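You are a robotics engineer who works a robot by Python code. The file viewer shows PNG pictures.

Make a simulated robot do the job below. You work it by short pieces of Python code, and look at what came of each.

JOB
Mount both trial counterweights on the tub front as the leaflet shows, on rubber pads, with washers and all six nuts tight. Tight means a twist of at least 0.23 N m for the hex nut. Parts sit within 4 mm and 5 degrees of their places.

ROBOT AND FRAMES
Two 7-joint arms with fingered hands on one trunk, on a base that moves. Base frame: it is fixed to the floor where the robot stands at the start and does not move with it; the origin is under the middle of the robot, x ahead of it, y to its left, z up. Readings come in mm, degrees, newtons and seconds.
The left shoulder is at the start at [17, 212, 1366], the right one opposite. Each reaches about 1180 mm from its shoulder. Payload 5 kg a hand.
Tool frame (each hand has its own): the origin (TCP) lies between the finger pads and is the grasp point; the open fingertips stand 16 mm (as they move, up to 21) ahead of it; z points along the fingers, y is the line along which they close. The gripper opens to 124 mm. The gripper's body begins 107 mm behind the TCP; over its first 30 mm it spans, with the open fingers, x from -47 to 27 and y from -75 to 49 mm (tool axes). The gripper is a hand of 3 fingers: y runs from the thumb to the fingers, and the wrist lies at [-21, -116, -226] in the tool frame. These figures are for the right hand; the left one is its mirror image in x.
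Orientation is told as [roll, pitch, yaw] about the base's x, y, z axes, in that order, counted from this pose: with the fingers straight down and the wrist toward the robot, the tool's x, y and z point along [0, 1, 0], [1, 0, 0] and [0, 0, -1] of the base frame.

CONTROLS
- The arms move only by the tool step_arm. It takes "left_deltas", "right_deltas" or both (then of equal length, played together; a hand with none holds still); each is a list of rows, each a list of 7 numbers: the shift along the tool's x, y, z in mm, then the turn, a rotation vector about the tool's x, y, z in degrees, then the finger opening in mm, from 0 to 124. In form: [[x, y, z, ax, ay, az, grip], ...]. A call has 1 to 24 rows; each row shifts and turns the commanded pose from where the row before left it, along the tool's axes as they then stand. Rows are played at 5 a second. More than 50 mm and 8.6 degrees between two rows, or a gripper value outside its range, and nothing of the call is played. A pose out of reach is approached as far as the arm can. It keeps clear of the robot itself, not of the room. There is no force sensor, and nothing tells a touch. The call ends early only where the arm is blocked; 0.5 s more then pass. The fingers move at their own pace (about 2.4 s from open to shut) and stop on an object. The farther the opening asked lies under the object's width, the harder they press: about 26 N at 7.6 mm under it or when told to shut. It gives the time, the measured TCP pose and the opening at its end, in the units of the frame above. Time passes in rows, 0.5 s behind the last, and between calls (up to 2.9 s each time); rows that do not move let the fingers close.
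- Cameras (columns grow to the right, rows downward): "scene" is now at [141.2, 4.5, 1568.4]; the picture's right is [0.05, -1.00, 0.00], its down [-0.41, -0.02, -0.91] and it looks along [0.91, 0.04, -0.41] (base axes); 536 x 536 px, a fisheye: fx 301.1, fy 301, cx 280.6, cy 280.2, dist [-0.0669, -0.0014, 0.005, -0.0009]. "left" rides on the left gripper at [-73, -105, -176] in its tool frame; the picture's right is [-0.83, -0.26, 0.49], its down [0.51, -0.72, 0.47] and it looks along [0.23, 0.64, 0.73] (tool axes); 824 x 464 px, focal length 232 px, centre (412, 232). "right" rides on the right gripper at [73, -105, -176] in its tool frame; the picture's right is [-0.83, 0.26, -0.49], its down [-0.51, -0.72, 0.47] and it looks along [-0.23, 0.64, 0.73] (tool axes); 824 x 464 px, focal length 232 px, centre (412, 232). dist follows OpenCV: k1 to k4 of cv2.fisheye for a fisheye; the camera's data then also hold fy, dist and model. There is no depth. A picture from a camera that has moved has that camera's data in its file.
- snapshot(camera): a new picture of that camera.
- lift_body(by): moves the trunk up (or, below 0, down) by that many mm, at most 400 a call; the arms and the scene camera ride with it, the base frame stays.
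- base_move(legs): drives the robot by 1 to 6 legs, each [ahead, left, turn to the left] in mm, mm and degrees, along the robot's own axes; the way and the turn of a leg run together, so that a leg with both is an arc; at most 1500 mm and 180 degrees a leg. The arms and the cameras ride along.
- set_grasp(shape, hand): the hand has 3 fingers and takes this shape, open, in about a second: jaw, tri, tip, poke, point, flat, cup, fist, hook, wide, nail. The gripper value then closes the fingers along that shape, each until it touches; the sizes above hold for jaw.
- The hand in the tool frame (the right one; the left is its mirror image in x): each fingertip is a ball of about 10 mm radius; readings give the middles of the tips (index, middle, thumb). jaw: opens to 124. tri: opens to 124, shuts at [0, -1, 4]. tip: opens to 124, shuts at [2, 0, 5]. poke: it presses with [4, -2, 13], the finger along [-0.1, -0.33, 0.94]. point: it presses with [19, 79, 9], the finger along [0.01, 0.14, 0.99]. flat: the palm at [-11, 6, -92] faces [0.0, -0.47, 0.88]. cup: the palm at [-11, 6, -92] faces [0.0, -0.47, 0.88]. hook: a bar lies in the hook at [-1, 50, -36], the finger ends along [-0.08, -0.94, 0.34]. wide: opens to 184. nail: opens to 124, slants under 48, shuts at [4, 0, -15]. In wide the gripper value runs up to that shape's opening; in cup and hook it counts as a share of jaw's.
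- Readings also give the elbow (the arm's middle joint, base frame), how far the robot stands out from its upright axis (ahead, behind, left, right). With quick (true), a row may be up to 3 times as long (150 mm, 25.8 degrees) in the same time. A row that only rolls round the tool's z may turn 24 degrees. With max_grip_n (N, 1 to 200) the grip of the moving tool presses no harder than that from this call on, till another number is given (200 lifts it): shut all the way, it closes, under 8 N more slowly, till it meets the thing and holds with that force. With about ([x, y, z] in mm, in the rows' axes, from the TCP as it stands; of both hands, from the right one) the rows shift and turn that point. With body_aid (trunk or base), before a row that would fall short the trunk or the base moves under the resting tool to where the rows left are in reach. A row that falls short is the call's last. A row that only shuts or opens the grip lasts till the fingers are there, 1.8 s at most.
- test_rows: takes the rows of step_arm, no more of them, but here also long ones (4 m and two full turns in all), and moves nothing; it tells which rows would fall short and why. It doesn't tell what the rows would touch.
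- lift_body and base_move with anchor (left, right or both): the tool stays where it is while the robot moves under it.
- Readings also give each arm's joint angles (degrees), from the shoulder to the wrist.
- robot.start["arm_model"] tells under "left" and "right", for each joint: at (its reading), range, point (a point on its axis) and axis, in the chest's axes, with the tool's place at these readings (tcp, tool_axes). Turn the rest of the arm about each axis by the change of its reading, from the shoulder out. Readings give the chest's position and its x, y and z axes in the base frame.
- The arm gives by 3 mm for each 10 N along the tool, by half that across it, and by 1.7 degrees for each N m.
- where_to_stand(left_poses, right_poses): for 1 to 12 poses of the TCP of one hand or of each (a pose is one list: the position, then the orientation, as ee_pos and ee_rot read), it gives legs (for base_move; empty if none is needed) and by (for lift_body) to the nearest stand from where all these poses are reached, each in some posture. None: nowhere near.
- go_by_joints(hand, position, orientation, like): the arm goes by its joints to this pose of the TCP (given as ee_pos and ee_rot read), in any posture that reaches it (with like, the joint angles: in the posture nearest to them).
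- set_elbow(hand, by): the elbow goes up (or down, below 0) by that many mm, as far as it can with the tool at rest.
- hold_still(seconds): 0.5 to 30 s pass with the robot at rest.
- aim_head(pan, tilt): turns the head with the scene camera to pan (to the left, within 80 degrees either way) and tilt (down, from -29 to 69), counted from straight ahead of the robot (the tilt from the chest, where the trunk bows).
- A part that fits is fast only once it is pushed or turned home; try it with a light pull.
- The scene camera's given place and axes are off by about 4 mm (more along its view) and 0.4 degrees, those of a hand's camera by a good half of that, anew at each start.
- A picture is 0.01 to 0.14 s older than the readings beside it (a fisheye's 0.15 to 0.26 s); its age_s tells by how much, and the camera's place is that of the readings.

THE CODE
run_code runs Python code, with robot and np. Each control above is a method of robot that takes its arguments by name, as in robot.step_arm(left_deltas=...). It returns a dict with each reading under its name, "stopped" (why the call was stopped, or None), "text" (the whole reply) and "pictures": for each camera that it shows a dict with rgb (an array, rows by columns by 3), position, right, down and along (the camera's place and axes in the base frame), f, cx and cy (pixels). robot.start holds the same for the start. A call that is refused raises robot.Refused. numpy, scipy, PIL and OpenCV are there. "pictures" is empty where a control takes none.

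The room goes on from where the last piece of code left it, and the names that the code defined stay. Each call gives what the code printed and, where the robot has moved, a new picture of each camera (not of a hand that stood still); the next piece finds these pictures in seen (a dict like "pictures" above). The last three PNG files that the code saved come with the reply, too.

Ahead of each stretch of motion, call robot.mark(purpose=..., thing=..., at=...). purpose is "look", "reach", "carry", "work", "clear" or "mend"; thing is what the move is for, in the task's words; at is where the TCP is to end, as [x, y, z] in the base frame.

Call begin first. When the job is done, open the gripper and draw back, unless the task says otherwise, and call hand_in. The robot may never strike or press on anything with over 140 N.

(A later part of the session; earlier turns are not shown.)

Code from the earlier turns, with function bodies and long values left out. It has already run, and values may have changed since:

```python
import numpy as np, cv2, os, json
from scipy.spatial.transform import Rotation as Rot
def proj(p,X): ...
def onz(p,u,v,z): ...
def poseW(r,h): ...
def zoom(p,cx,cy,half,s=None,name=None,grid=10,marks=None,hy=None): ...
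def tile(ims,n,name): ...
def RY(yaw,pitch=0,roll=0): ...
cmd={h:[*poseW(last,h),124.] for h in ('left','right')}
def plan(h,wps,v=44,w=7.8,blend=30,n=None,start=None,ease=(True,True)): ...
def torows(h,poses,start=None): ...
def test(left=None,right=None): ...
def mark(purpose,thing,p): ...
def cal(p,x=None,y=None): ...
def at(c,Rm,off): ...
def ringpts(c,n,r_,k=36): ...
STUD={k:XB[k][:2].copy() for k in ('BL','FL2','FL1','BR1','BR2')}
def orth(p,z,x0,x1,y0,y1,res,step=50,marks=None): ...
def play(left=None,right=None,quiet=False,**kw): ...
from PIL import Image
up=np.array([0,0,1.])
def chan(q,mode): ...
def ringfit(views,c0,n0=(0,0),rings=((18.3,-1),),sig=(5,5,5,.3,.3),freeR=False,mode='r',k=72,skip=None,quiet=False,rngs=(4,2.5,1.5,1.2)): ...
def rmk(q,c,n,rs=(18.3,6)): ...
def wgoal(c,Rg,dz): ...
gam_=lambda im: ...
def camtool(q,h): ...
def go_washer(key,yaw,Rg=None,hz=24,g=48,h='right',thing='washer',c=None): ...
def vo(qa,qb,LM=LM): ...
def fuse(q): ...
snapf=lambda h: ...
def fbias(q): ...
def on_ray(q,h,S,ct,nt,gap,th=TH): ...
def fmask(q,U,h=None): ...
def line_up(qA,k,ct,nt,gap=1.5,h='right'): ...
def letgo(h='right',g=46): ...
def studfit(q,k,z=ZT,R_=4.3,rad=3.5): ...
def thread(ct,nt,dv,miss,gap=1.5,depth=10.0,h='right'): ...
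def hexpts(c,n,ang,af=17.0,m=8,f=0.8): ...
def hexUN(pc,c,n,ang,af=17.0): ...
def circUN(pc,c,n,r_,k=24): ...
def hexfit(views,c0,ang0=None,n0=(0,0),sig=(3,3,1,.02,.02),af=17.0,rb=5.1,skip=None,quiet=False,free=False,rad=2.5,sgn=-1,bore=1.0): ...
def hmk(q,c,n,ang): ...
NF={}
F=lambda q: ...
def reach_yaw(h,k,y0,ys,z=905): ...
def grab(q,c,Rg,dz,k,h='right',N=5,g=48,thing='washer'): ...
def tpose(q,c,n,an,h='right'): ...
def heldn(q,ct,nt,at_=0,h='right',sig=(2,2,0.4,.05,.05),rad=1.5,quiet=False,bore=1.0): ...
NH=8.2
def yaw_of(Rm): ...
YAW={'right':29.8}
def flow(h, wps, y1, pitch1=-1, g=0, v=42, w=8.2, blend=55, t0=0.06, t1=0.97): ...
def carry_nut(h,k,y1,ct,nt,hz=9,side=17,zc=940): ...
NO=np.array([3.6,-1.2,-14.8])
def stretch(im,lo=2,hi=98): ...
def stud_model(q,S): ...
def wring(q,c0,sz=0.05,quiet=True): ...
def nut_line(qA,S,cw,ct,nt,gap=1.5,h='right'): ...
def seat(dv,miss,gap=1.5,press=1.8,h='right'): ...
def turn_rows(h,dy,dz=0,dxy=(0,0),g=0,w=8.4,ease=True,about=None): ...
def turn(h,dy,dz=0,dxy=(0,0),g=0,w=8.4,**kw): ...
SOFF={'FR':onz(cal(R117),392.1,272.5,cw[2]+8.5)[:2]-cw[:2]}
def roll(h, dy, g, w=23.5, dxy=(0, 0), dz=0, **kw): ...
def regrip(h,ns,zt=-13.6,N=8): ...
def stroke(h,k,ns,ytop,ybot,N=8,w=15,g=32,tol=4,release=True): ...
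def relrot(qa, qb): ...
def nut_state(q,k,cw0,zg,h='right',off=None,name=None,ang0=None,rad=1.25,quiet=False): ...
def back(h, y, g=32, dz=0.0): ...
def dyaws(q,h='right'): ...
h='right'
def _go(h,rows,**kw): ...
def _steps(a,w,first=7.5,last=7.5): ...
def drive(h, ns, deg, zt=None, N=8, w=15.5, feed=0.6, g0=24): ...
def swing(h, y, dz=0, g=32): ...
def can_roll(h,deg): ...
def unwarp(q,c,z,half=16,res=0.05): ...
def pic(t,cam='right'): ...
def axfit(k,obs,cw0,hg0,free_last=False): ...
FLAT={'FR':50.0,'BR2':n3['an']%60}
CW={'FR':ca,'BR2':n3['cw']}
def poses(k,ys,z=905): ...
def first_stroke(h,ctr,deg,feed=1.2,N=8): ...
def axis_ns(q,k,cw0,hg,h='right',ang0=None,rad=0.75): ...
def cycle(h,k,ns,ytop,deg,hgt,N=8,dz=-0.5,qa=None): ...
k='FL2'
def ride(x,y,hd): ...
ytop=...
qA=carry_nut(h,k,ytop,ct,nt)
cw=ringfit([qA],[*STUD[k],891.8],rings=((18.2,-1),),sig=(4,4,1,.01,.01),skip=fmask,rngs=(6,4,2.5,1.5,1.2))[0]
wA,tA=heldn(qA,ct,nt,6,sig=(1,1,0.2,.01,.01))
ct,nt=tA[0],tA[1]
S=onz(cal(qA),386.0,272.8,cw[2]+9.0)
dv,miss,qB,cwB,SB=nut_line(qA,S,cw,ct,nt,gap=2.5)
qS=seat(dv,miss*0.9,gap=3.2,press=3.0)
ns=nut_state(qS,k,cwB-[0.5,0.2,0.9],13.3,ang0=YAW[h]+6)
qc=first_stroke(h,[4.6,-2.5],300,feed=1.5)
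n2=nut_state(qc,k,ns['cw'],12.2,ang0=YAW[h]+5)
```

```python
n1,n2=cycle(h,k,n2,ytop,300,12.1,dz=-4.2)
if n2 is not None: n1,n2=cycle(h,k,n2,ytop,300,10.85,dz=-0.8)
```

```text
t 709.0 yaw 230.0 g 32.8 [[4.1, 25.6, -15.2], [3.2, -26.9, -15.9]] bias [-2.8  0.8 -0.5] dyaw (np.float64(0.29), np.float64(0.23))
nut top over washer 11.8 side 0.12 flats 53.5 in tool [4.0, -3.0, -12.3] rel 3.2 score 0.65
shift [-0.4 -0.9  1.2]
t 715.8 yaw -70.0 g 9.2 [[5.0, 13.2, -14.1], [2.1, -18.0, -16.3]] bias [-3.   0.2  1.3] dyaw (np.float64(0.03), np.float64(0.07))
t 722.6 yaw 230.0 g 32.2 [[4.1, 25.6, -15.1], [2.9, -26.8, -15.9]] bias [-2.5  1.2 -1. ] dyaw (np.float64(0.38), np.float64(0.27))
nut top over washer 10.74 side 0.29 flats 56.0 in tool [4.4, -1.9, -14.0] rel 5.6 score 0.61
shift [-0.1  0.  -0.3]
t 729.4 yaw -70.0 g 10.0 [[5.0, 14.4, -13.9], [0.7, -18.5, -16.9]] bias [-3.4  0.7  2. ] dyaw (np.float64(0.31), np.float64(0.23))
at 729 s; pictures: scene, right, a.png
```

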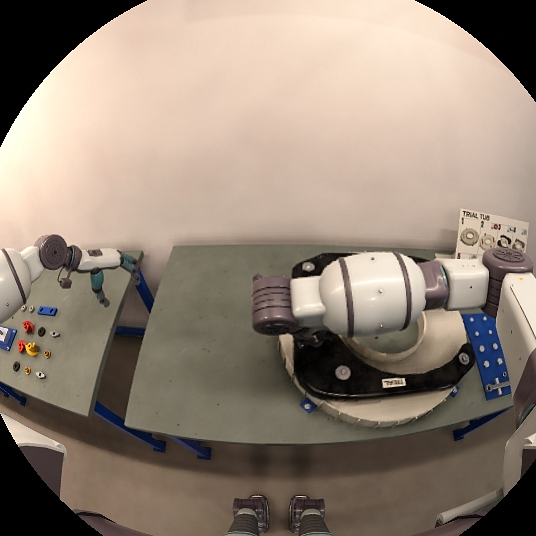

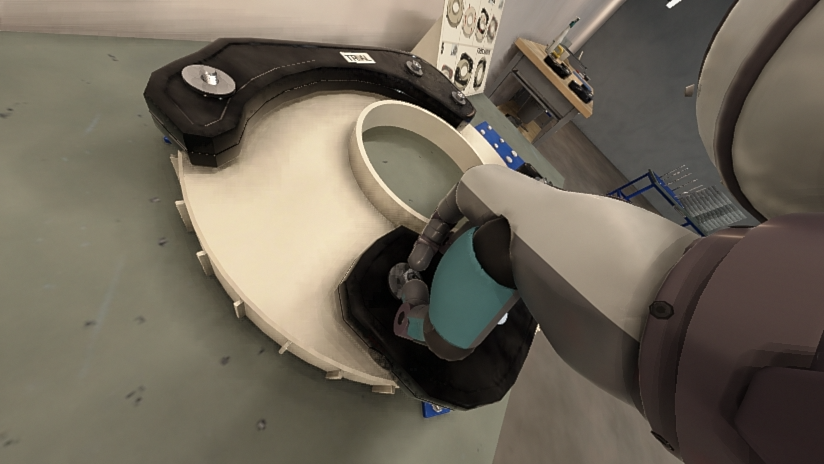

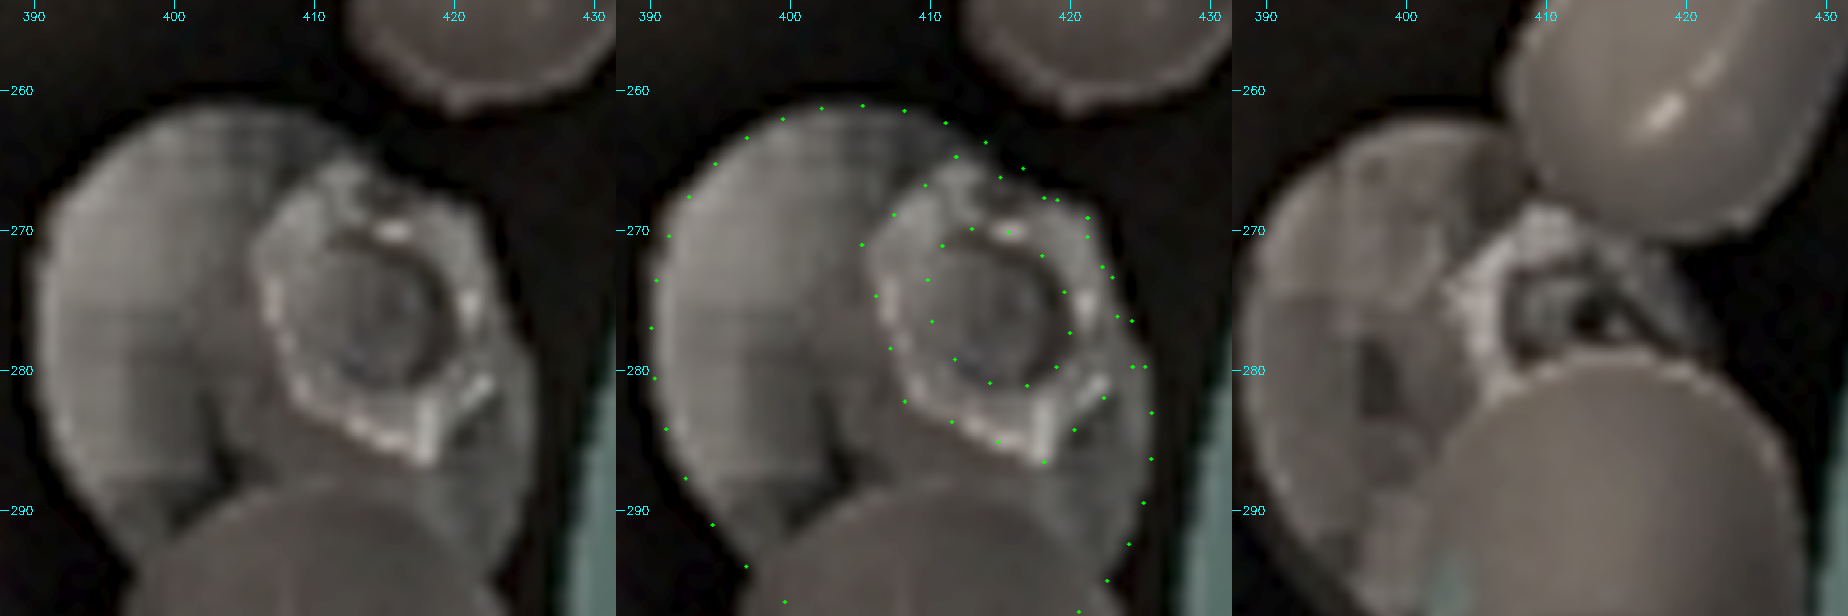

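```python
n1,n2=cycle(h,k,n2,ytop,300,9.55,dz=-0.5)
if n2 is not None: n1,n2=cycle(h,k,n2,ytop,270,8.3,dz=0.3,N=9)
if n2 is not None:
    mark('clear','hex nut',cmd[h][0])
    qd=swing(h,YAW[h],g=30); n3=axis_ns(qd,k,n2['cw'],7.3)
    tile([gam_(zoom(n2['qc'],410,276,22,14)),gam_(zoom(qd,410,276,22,14)),n3['im']],3,'b.png'); print('if it had followed',(YAW[h]+7)%60)
```

```text
t 736.1 yaw 230.0 g 30.8 [[3.8, 26.4, -14.3], [3.1, -27.0, -15.9]] bias [-3.5  0.4  0.7] dyaw (np.float64(0.33), np.float64(0.25))
nut top over washer 9.44 side 0.3 flats 53.5 in tool [5.1, -1.9, -11.6] rel 3.2 score 0.57
shift [0.6 0.1 2.1]
t 742.7 yaw -70.0 g 10.8 [[5.5, 13.1, -13.7], [1.8, -17.2, -16.6]] bias [-3.8  0.8  1.9] dyaw (np.float64(0.02), np.float64(0.05))
t 749.5 yaw 230.0 g 32.5 [[4.1, 25.3, -15.6], [2.0, -26.9, -16.7]] bias [-3.3  1.  -0.1] dyaw (np.float64(0.39), np.float64(0.33))
nut top over washer 8.49 side 0.18 flats 58.5 in tool [4.3, -2.3, -13.5] rel 8.1 score 0.56
shift [-0.1 -0.3 -0.6]
t 756.3 yaw -40.0 g 9.9 [[6.3, 12.8, -13.7], [2.0, -20.1, -15.6]] bias [-3.9  0.1  2.6] dyaw (np.float64(0.24), np.float64(0.26))
t 757.9 yaw -40.0 g 30.2 [[3.8, 24.5, -14.2], [2.8, -26.1, -15.6]] bias [-3.4  0.2  0.2] dyaw (np.float64(0.35), np.float64(0.31))
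nut top over washer 7.42 side 0.29 flats 2.5 in tool [4.0, -4.1, -11.7] rel -17.8 score 0.48
if it had followed 27.0
at 758 s; pictures: scene, right, a.png, b.png
```

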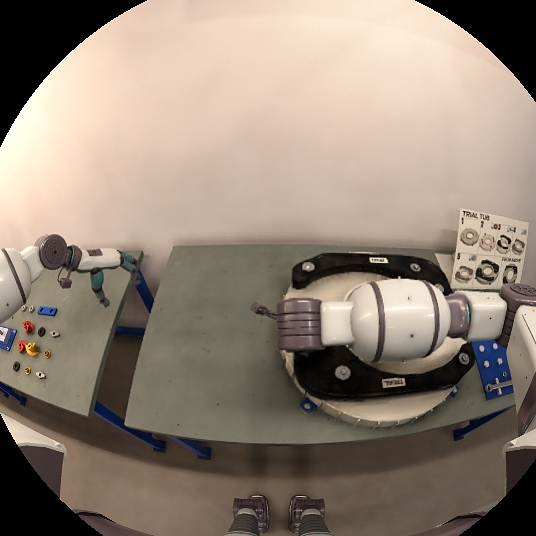

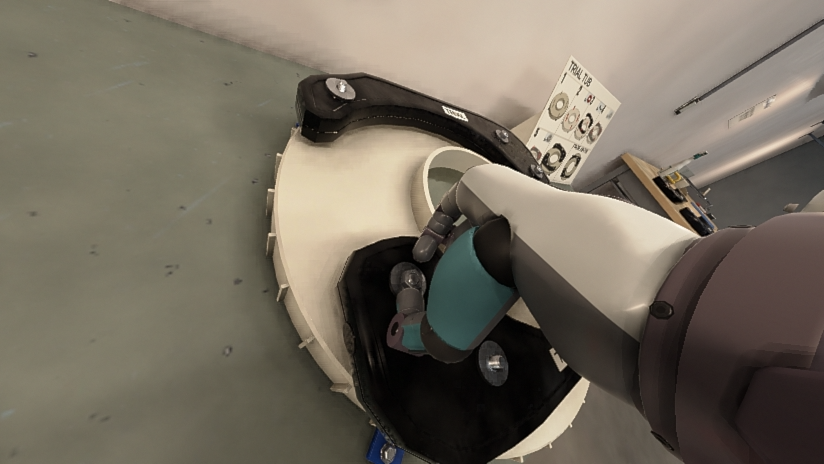

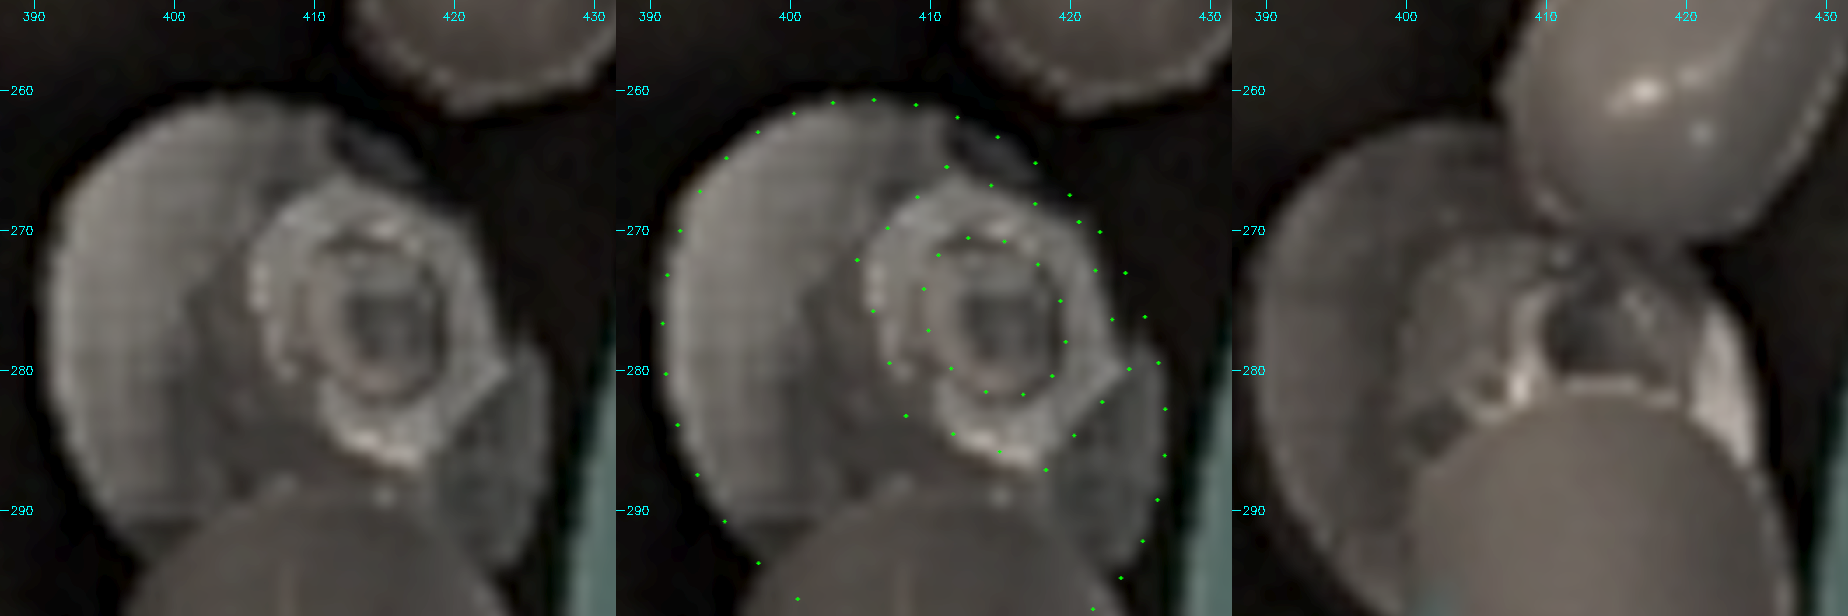

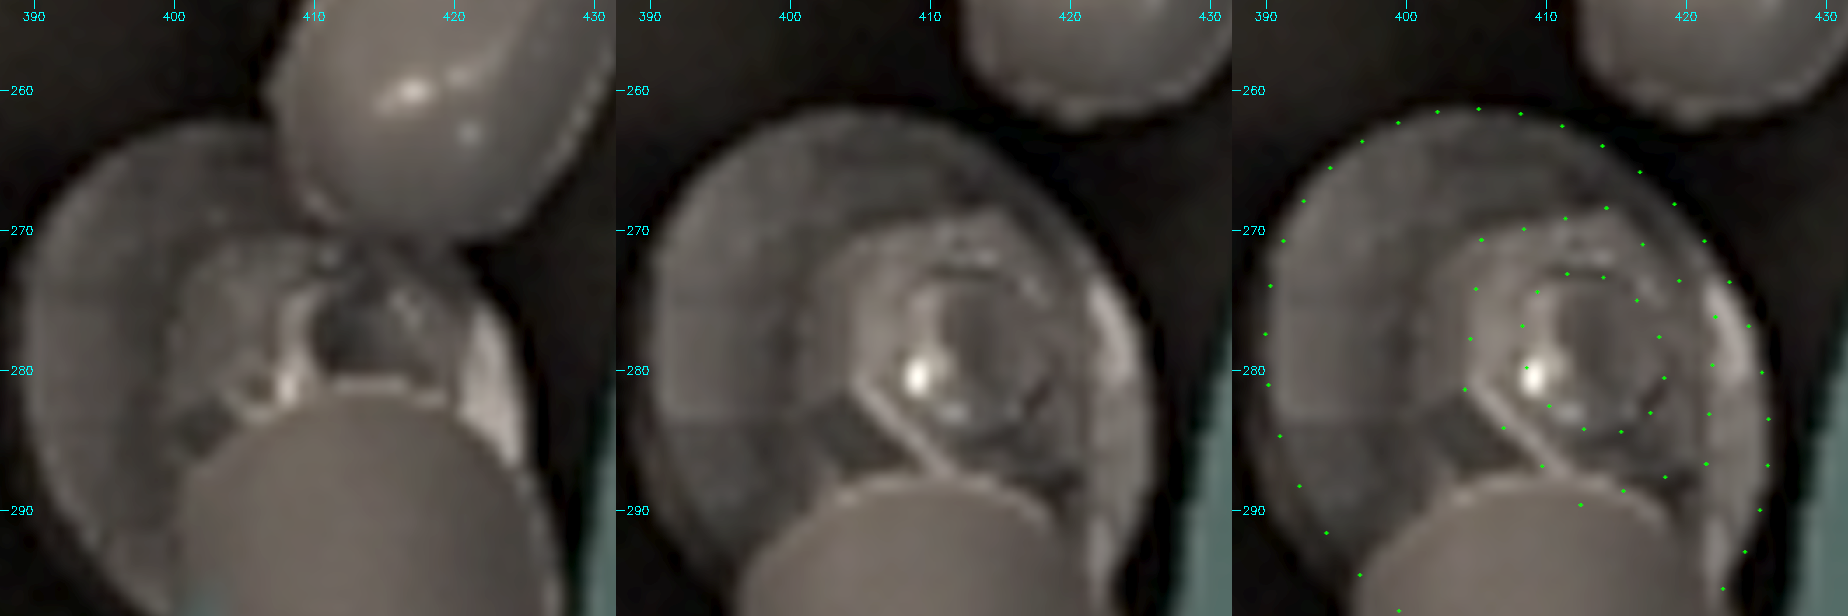

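```python
FLAT['FL2']=n3['an']%60; CW['FL2']=n3['cw']
key='N6'; yaw=99.3
t=robot.test_rows(right_deltas=torows(h,[[np.array([190,-850,930.]),RY(30,-1),36],[np.array([130,-1170,925.]),RY(85,-1),36],[wgoal(NF[key][0],RY(yaw,-1),0),RY(yaw,-1),36]])); print(t['text'][:200]); assert 'every row' in t['text']
q,Rg=go_washer(None,yaw,Rg=RY(yaw,-1),hz=26,g=32,thing='hex nut',c=NF[key][0]); YAW[h]=yaw; q=fuse(q)
cn,nn,an=hexfit([q],NF[key][0],ang0=yaw,sig=(4,4,0.5,.02,.02),skip=fmask,af=17.2,rad=4)
u=proj(cal(q),cn); print(u,fbias(q))
tile([gam_(zoom(q,u[0],u[1],30,12,marks=hmk(q,cn,nn,an))),gam_(orth(q,793.4,60,160,-1275,-1155,0.14,step=10))],2,'a.png')
```

```text
every row is in reach
right fingertips at the last pose, as now bent (base frame): [[1427.0, -934.0, 796.0], [1460.0, -940.0, 839.0], [1467.0, -966.0, 797.0]]
t762.7 right p [  126.8 -1224.7   808. ] rpy [ 0.2 -1.1 99.8] dp [2.7 0.6 3.3] dr [0.07, 0.21, 0.5] g 31.7 tips [[4.5, 26.9, -13.7], [-12.8, -4.4, -57.2], [2.9, -27.2, -16.3]]
c [121.68, -1227.37, 793.46] flats 38.8 tilt [-0.0, 0.1] af,rb [17.2, 5.1] inl 51 / 51
[399.4 285.1] [2.2 0.3 3.1]
at 763 s; pictures: scene, right, a.png
```

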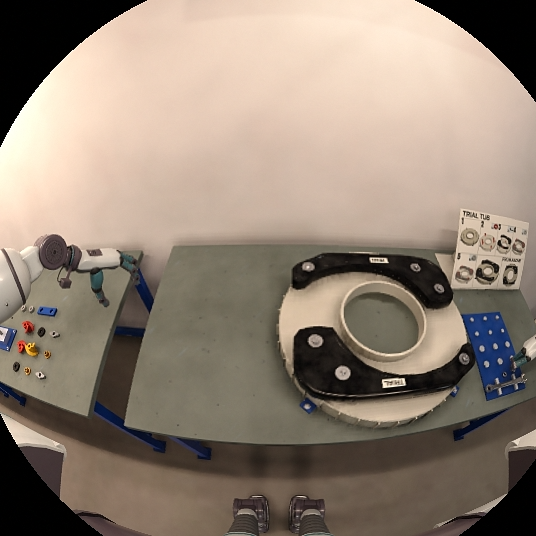

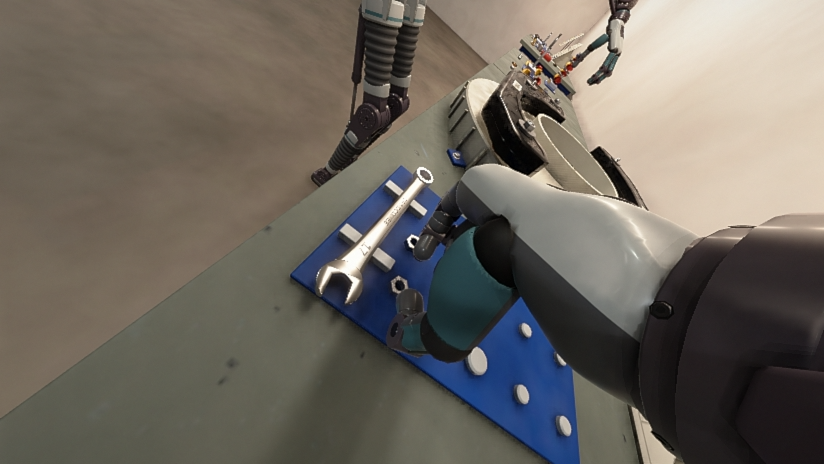

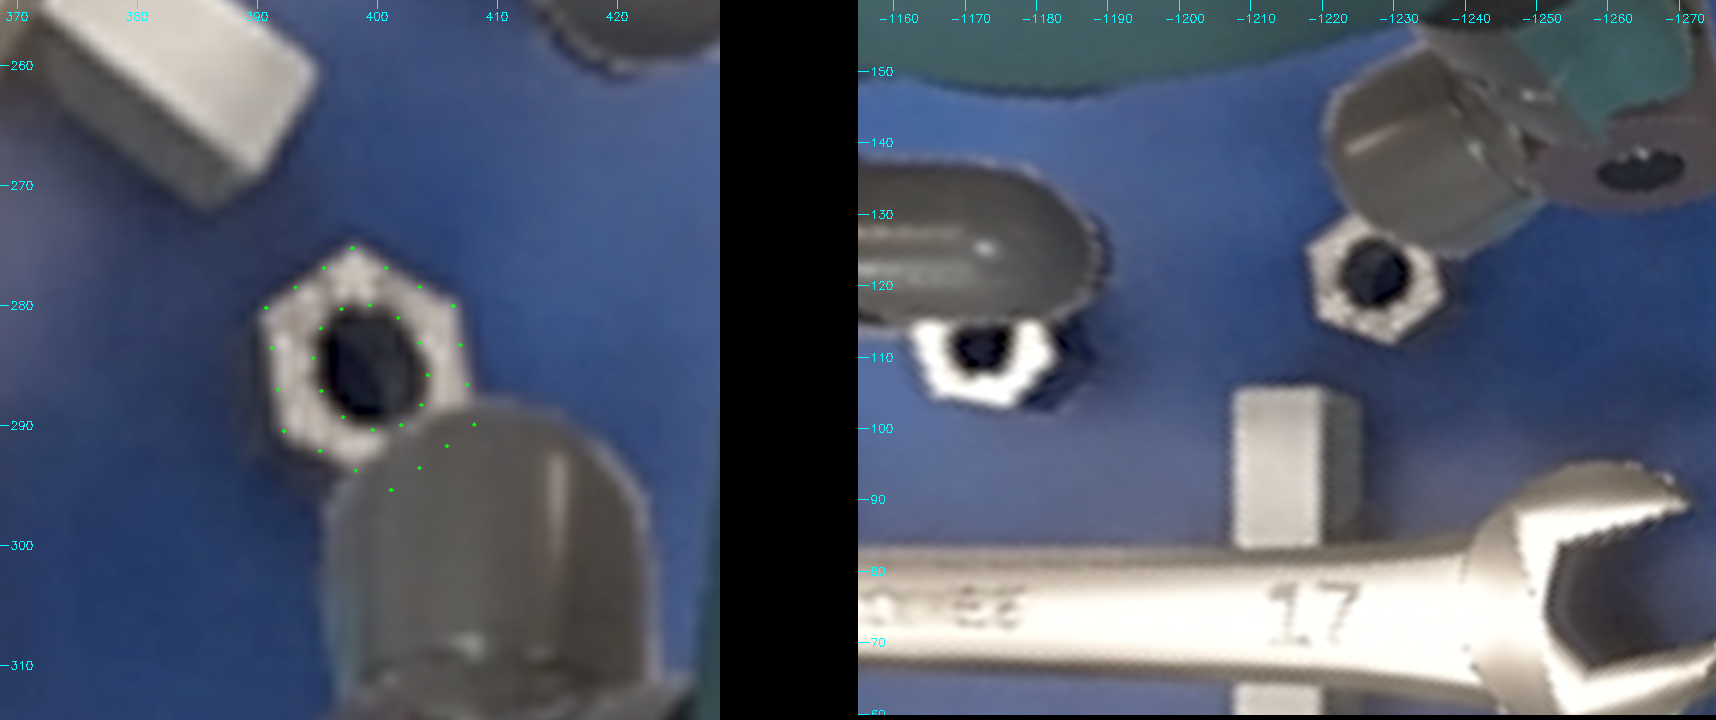

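```python
def grab_mat(q,cn,nn,an,Rg,k,g=27,N=7):
    b=fbias(q).copy(); b[2]*=0.5; gl=wgoal(cn,Rg,4.8)-b
    play(right=plan(h,[(gl,Rg,g)],n=4),max_grip_n=N,quiet=True); q0=snapf(h)
    _,t0=heldn(q0,*tpose(q0,cn,nn,an),sig=(2.5,2.5,0.3,.01,.01),rad=3.0); d=t0[0]-[4.0,-1.8,-10.6]; print('shift',d,'bias',fbias(q0))
    assert np.abs(d).max()<5
    rows=[]; p1=gl.copy()
    if np.abs(d).max()>0.9: p1=gl+Rg@d; rows=[[p1,Rg,g]]
    r=play(right=rows+[[p1,Rg,0]],max_grip_n=N,quiet=True); print('shut',r['right_grip_width'],r['right_fingertips'][::2])
    if r['right_grip_width']>12.6: r=play(right=[[p1,Rg,0]]*2,quiet=True); print('shut',r['right_grip_width'])
    if r['right_grip_width']<12.6:
        mark('carry','hex nut',at([*STUD[k],900],Rg,NO))
        r=play(right=[[p1+[0,0,z],Rg,0] for z in (4,12,20,28)],quiet=True); print('lifted',r['right_grip_width'],r['right_fingertips'][::2])
    return q0,snapf(h)
k='FL1'
q0,q1=grab_mat(q,cn,nn,an,Rg,k)
w1,(ct,nt,af)=heldn(q1,np.array([4.2,-2.2,-8.0]),np.array([0,0,-1.]),5,sig=(1.5,1.5,0.3,.01,.01),rad=2.5)
tile([gam_(zoom(q0,410,276,22,14)),gam_(zoom(q1,410,276,22,14,marks=hmk(q1,*w1))),gam_(zoom(q1,410,276,22,14))],3,'a.png')
for y1 in (230,245,260):
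    t=reach_yaw(h,k,(y1+100)/2,[y1,190,130,70,10,-40,y1-305]); print(y1,t['text'][:160].split('\n')[0])
```

```text
c [121.57, -1227.58, 793.48] flats 40.5 tilt [-0.1, -0.0] af,rb [17.2, 5.1] inl 58 / 60
   in tool [2.74, -0.66, -9.1] normal [0.5, 1.0] flat 0.7 px [414.1, 276.9]
shift [-1.3  1.1  1.5] bias [ 1.3 -0.6  2.4]
shut 10.3 [[6.5, 14.6, -14.4], [3.1, -17.5, -17.4]]
lifted 9.2 [[6.5, 14.6, -14.4], [3.5, -18.2, -16.8]]
c [120.14, -1228.3, 819.57] flats 49.9 tilt [0.6, -0.9] af,rb [17.2, 5.1] inl 21 / 31
   in tool [4.86, -2.06, -7.99] normal [0.1, -0.1] flat 10.2 px [411.0, 277.6]
230 every row is in reach
245 every row is in reach
260 every row is in reach
at 767 s; pictures: scene, right, a.png
```

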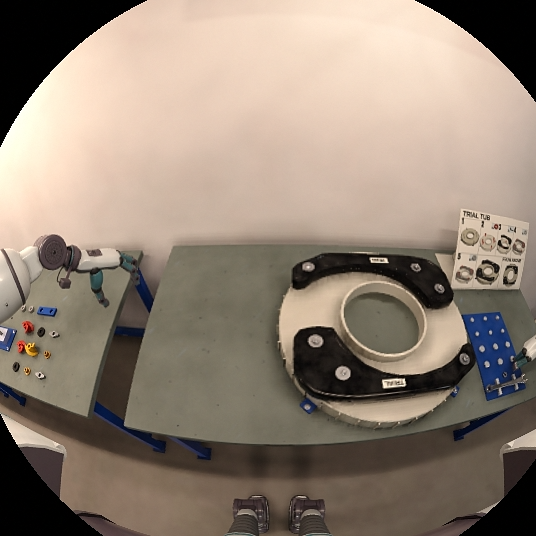

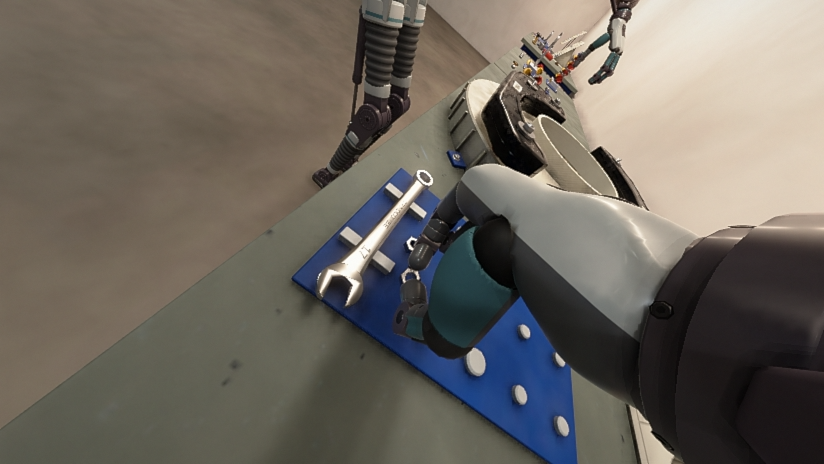

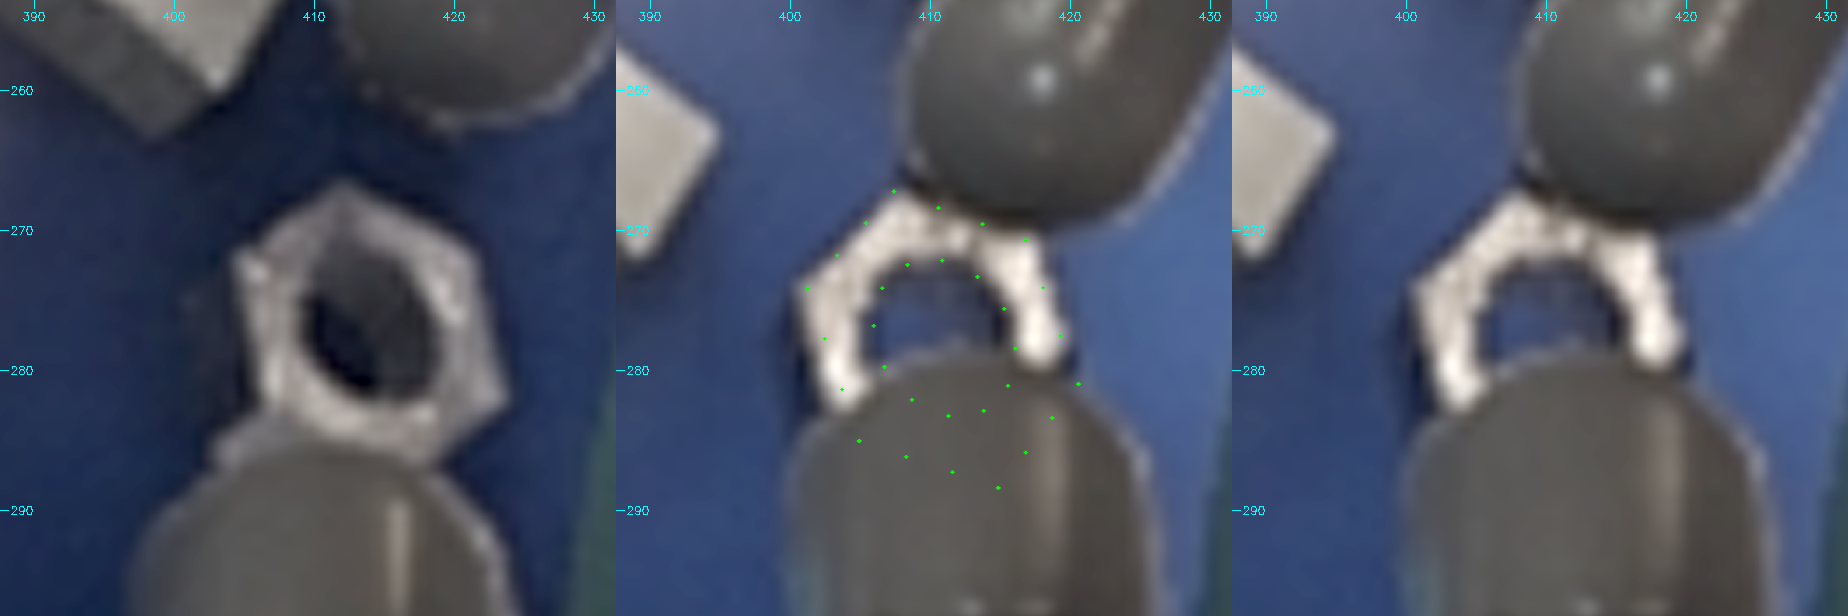

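```python
ims=[]
for z0 in (-7.5,-9):
  for n0 in ([0,0,-1.],[0.2,-0.1,-1.]):
    w2,t2=heldn(q1,np.array([4.8,-2.1,z0]),np.array(n0)/np.linalg.norm(n0),8,sig=(1.5,1.5,0.5,.3,.3),rad=1.5); ims.append(gam_(zoom(q1,410,277,15,15,marks=hmk(q1,*w2))))
tile(ims,4,'a.png'); Image.fromarray(gam_(zoom(q1,410,277,16,26))).save('b.png')
```

```text
c [120.14, -1228.12, 819.07] flats 49.6 tilt [-0.9, -5.7] af,rb [17.2, 5.1] inl 26 / 30
   in tool [4.83, -1.89, -7.49] normal [2.3, -4.5] flat 9.8 px [410.8, 277.6]
c [120.18, -1228.15, 819.07] flats 48.2 tilt [-4.7, -3.4] af,rb [17.2, 5.1] inl 22 / 31
   in tool [4.79, -1.93, -7.49] normal [5.7, -1.6] flat 8.5 px [410.8, 277.7]
c [119.86, -1229.05, 820.49] flats 49.4 tilt [-2.3, -3.2] af,rb [17.2, 5.1] inl 25 / 32
   in tool [5.27, -2.75, -8.92] normal [3.2, -1.8] flat 9.6 px [411.0, 277.7]
c [119.82, -1228.82, 820.51] flats 51.0 tilt [-5.7, -2.1] af,rb [17.2, 5.1] inl 23 / 31
   in tool [5.27, -2.51, -8.93] normal [6.4, -0.2] flat 11.3 px [411.0, 277.4]
at 767 s; pictures: a.png, b.png
```

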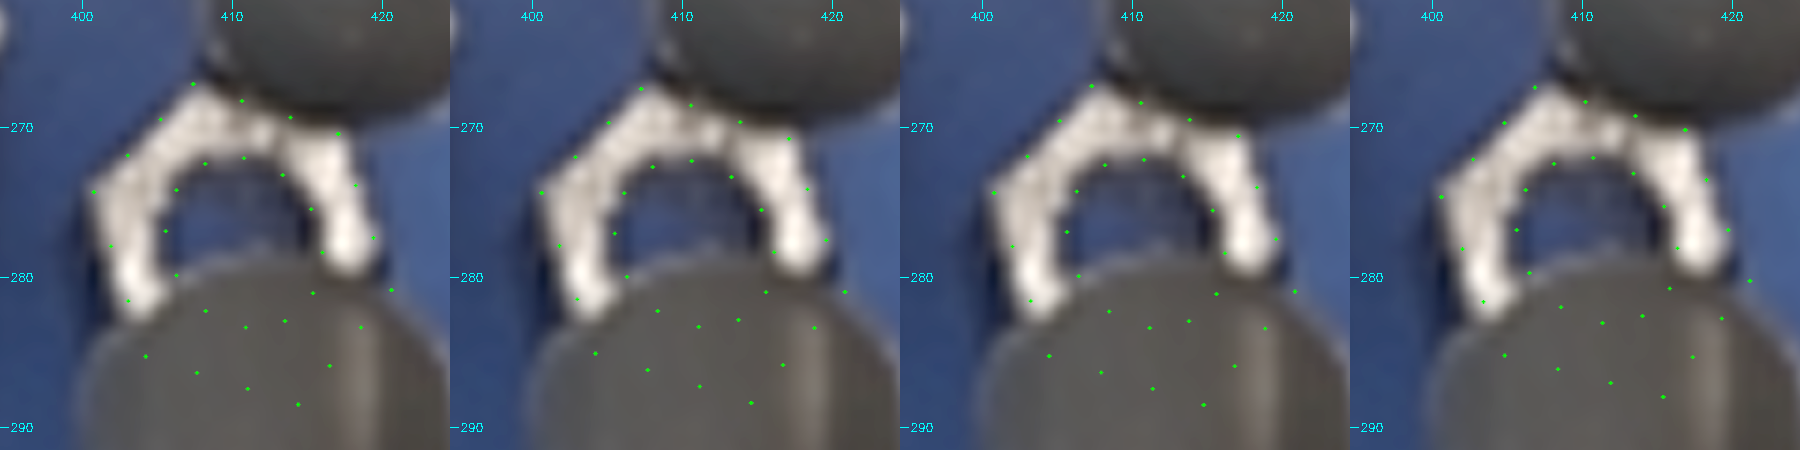

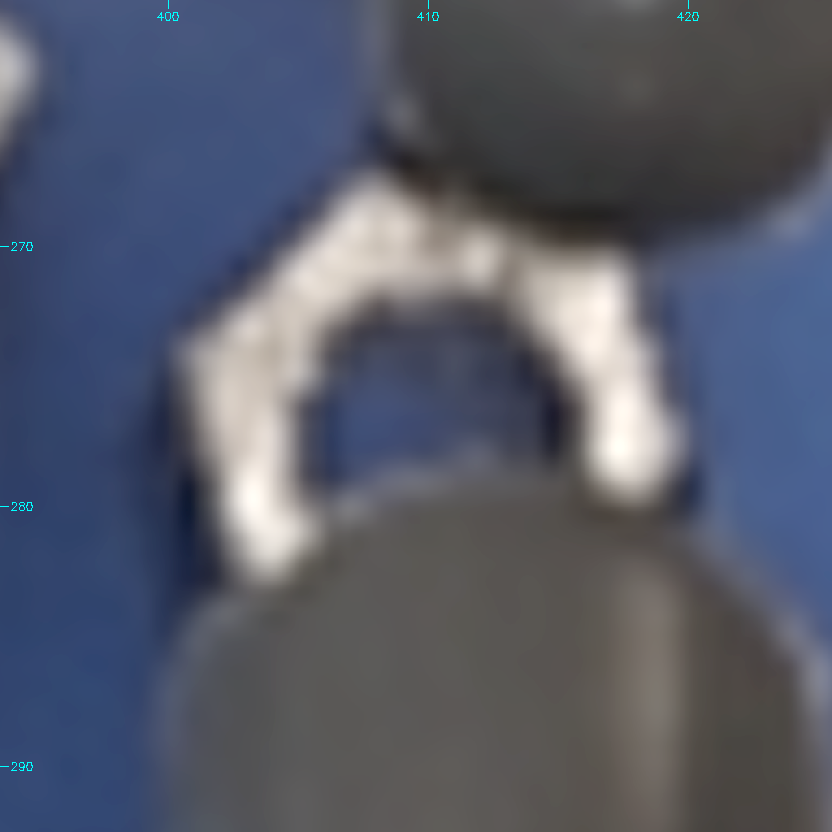

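```python
ct=np.array([4.9,-2.1,-8.0]); nt=np.array([0.1,0,-1.]); nt/=np.linalg.norm(nt)
ytop=240
qA=carry_nut(h,k,ytop,ct,nt)
cw=ringfit([qA],[*STUD[k],891.8],rings=((18.2,-1),),sig=(4,4,1,.01,.01),skip=fmask,rngs=(6,4,2.5,1.5,1.2))[0]
wA,tA=heldn(qA,ct,nt,8,sig=(1,1,0.2,.2,.2))
uS=proj(cal(qA),cw+[0,0,9.0]); print(uS)
c_,n_,a_=wA
tile([gam_(zoom(qA,uS[0],uS[1],16,24,marks=proj(cal(qA),ringpts(cw+[0,0,9.0],up,4.3,16)))),gam_(zoom(qA,410,277,16,24,marks=np.vstack([hmk(qA,*wA),proj(cal(qA),hexpts(c_-n_*NH,n_,a_,m=1,f=1)[0])])))],2,'a.png')
Image.fromarray(gam_(zoom(qA,398,278,30,14))).save('b.png')
```

```text
21 rows: every row is in reach
right fingertips at the last pose, as now bent (base frame): [[1024.0, -460.0, 925.0], [1002.0, -448.0, 982.0], [1014.0, -429.0, 927.0]]
t 771.7 g 9.3 bias [-1.5  0.6  2.1] [94.0, 31.8, -114.8, 121.7, 90.2, -100.9, -147.0] [ 167.5 -862.  1301.1]
c [146.36, -574.41, 892.28] tilt 0.2 toward 87 R [18.2] inl 66 / 68 med 0.07
c [132.97, -564.64, 920.07] flats 4.9 tilt [8.3, -3.4] af,rb [17.2, 5.1] inl 25 / 27
   in tool [5.83, -2.23, -7.98] normal [8.8, -0.6] flat 4.6 px [410.0, 277.2]
[385.8 274.1]
at 772 s; pictures: scene, right, a.png, b.png
```

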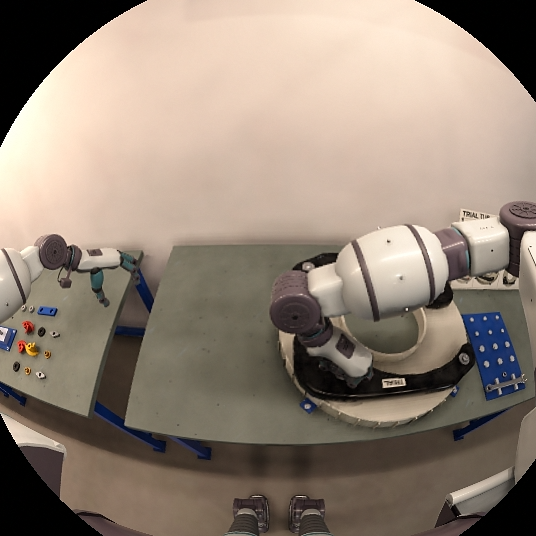

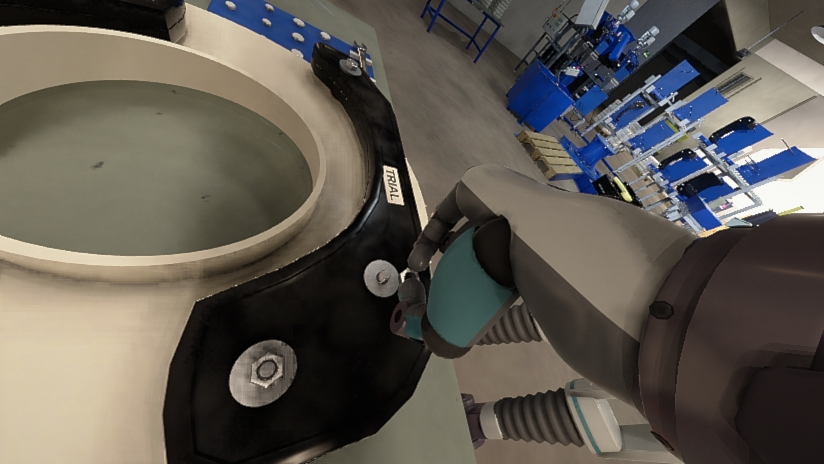

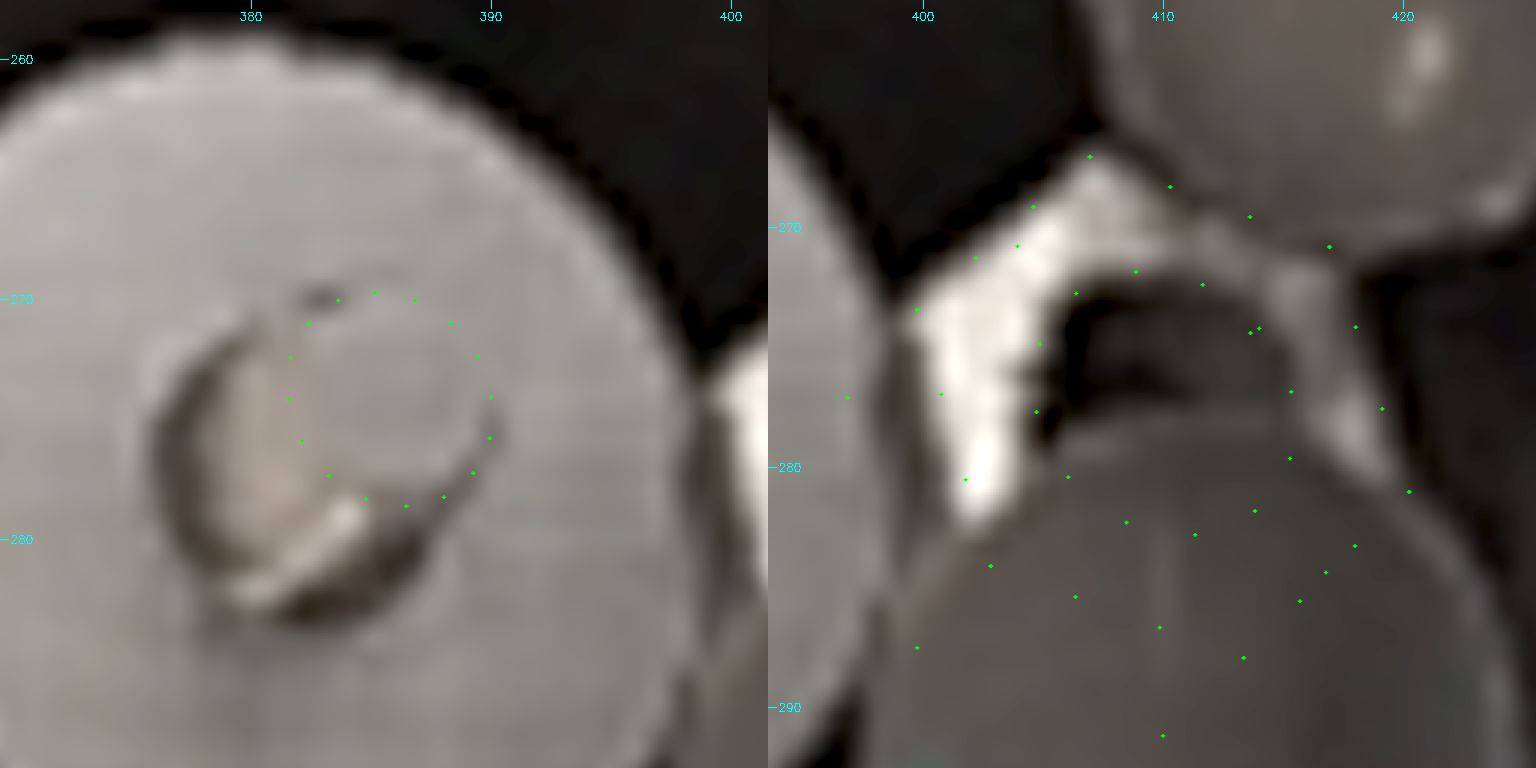

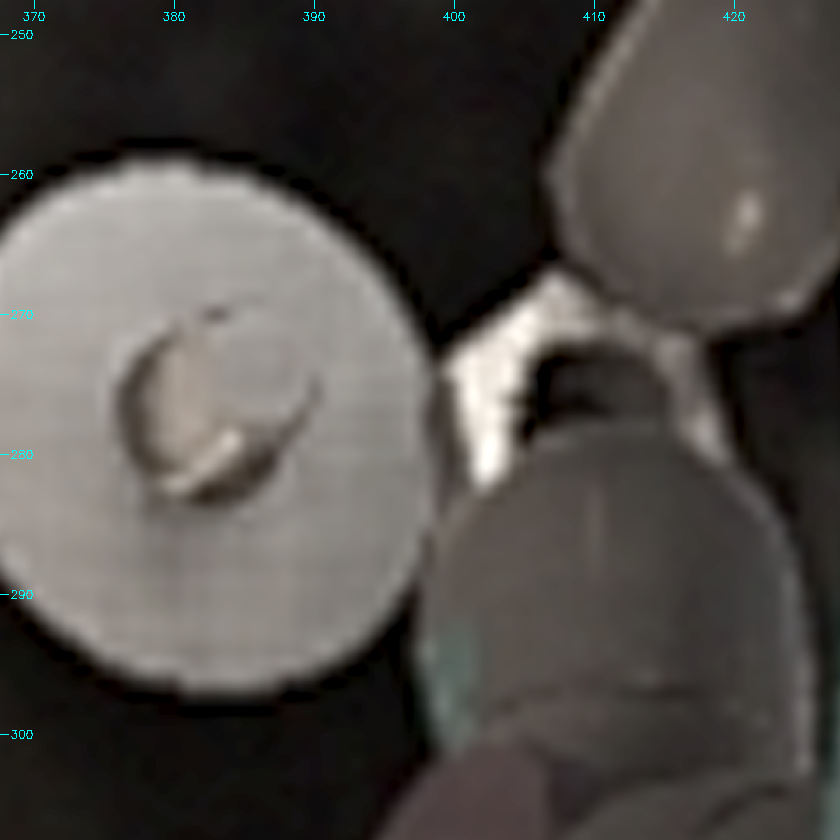

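```python
ct=tA[0].copy(); nt=np.array([np.tan(np.radians(12.5)),-np.tan(np.radians(3.5)),-1.]); nt/=np.linalg.norm(nt)
S=onz(cal(qA),386.1,273.8,cw[2]+9.0); SOFF[k]=S[:2]-cw[:2]; print(SOFF[k])
Rh=cmd[h][1]; nw=Rh@nt; ax=np.cross(nw,up); Q=Rot.from_rotvec(ax/np.linalg.norm(ax)*np.arccos(nw[2])).as_matrix(); R2=Q@Rh
hb=ct-nt*NH; d=R2@(camtool(qA,h)-hb); d/=d[2]; gap=3.0
B=S+d*gap-R2@hb-fbias(qA)
path=plan(h,[(B+d*4,R2,0),(B,R2,0)],n=6,blend=5); t=test(right=path); assert 'every row' in t['text']
r=play(right=path,quiet=True); qB=snapf(h); db=fbias(qB)-fbias(qA); cwB=wring(qB,cw+db*[1,1,0.5],quiet=False); SB=S+cwB-cw
B2,dv=on_ray(qB,h,SB,ct,nt,gap,th=NH); miss=B2-cmd[h][0]; print('raw',miss); miss-=dv*miss[2]; print('miss',miss,'bias',fbias(qB),dv,r['right_grip_width'])
wB,tB=heldn(qB,ct,nt,5,sig=(1.5,1.5,0.3,.05,.05),rad=1.5); p,Rm=poseW(qB['read'],h)
tile([gam_(zoom(qB,408,278,25,14,marks=np.vstack([rmk(qB,cwB,up,(18.2,)),proj(cal(qB),ringpts(SB,up,4.3,12)),proj(cal(qB),p+Rm@hb)]))),gam_(zoom(qB,408,278,25,14))],2,'a.png')
```

```text
[-0.4 -0.3]
6 rows: every row is in reach
right fingertips at the last pose, as now bent (base frame): [[1039.0, -457.0, 917.0], [1006.0, -451.0, 969.0], [1030.0, -427.0, 920.0]]
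c [145.89, -574.51, 891.61] tilt 0.0 toward -99 R [18.2] inl 31 / 32 med 0.06
raw [ 0.3 -0.4  0.7]
miss [ 0.1 -0.7  0. ] bias [-2.3  0.9  0.8] [0.4 0.3 1. ] 9.3
c [146.59, -574.04, 911.11] flats 1.2 tilt [0.1, 0.4] af,rb [17.2, 5.1] inl 14 / 17
   in tool [6.39, -1.7, -7.9] normal [11.9, -3.5] flat 1.2 px [409.6, 276.5]
at 773 s; pictures: scene, right, a.png
```

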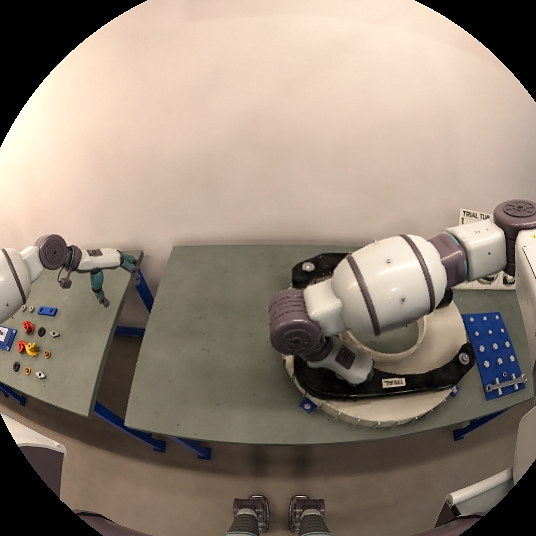

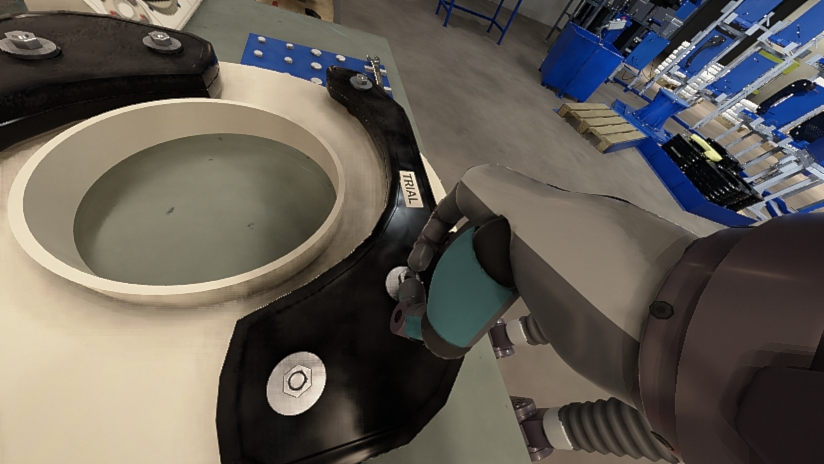

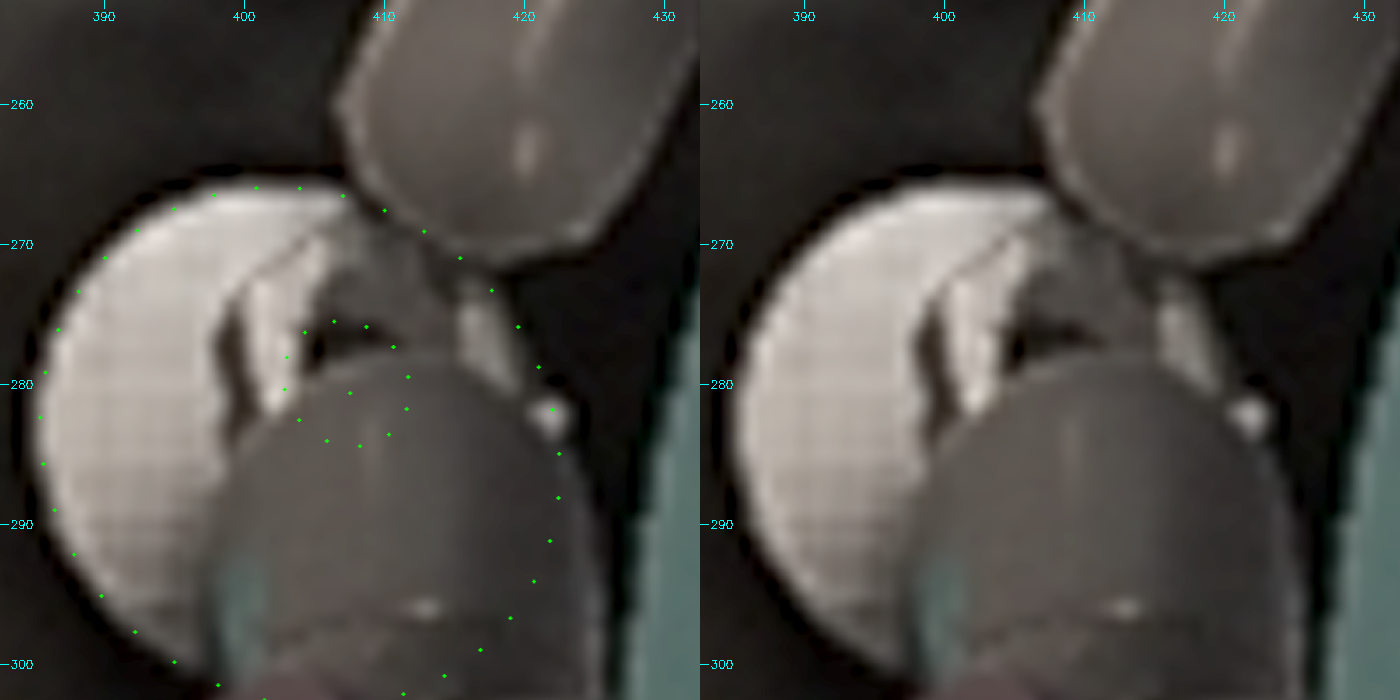

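```python
qS=seat(dv,miss*0.7,gap=3.0,press=3.3)
ns=nut_state(qS,k,cwB,13.3,ang0=YAW[h]+4); print(qS['read']['right_grip_width'],fbias(qS),fbias(qS)-fbias(qB))
wS,tS=heldn(qS,ct,nt,4,sig=(1.5,1.5,0.3,.05,.05),rad=1.5)
tile([ns['im'],gam_(zoom(qS,410,276,22,14))],2,'a.png')
```

```text
nut top over washer 13.38 side 0.31 flats 54.0 in tool [5.9, -1.8, -6.4] rel -5.8 score 0.6
8.9 [-1.5  0.2  2.8] [ 0.8 -0.7  2. ]
c [146.54, -575.59, 906.53] flats 11.8 tilt [0.5, 0.1] af,rb [17.2, 5.1] inl 15 / 20
   in tool [6.26, -2.53, -7.86] normal [12.3, -3.4] flat 11.6 px [409.5, 277.4]
at 775 s; pictures: scene, right, a.png
```

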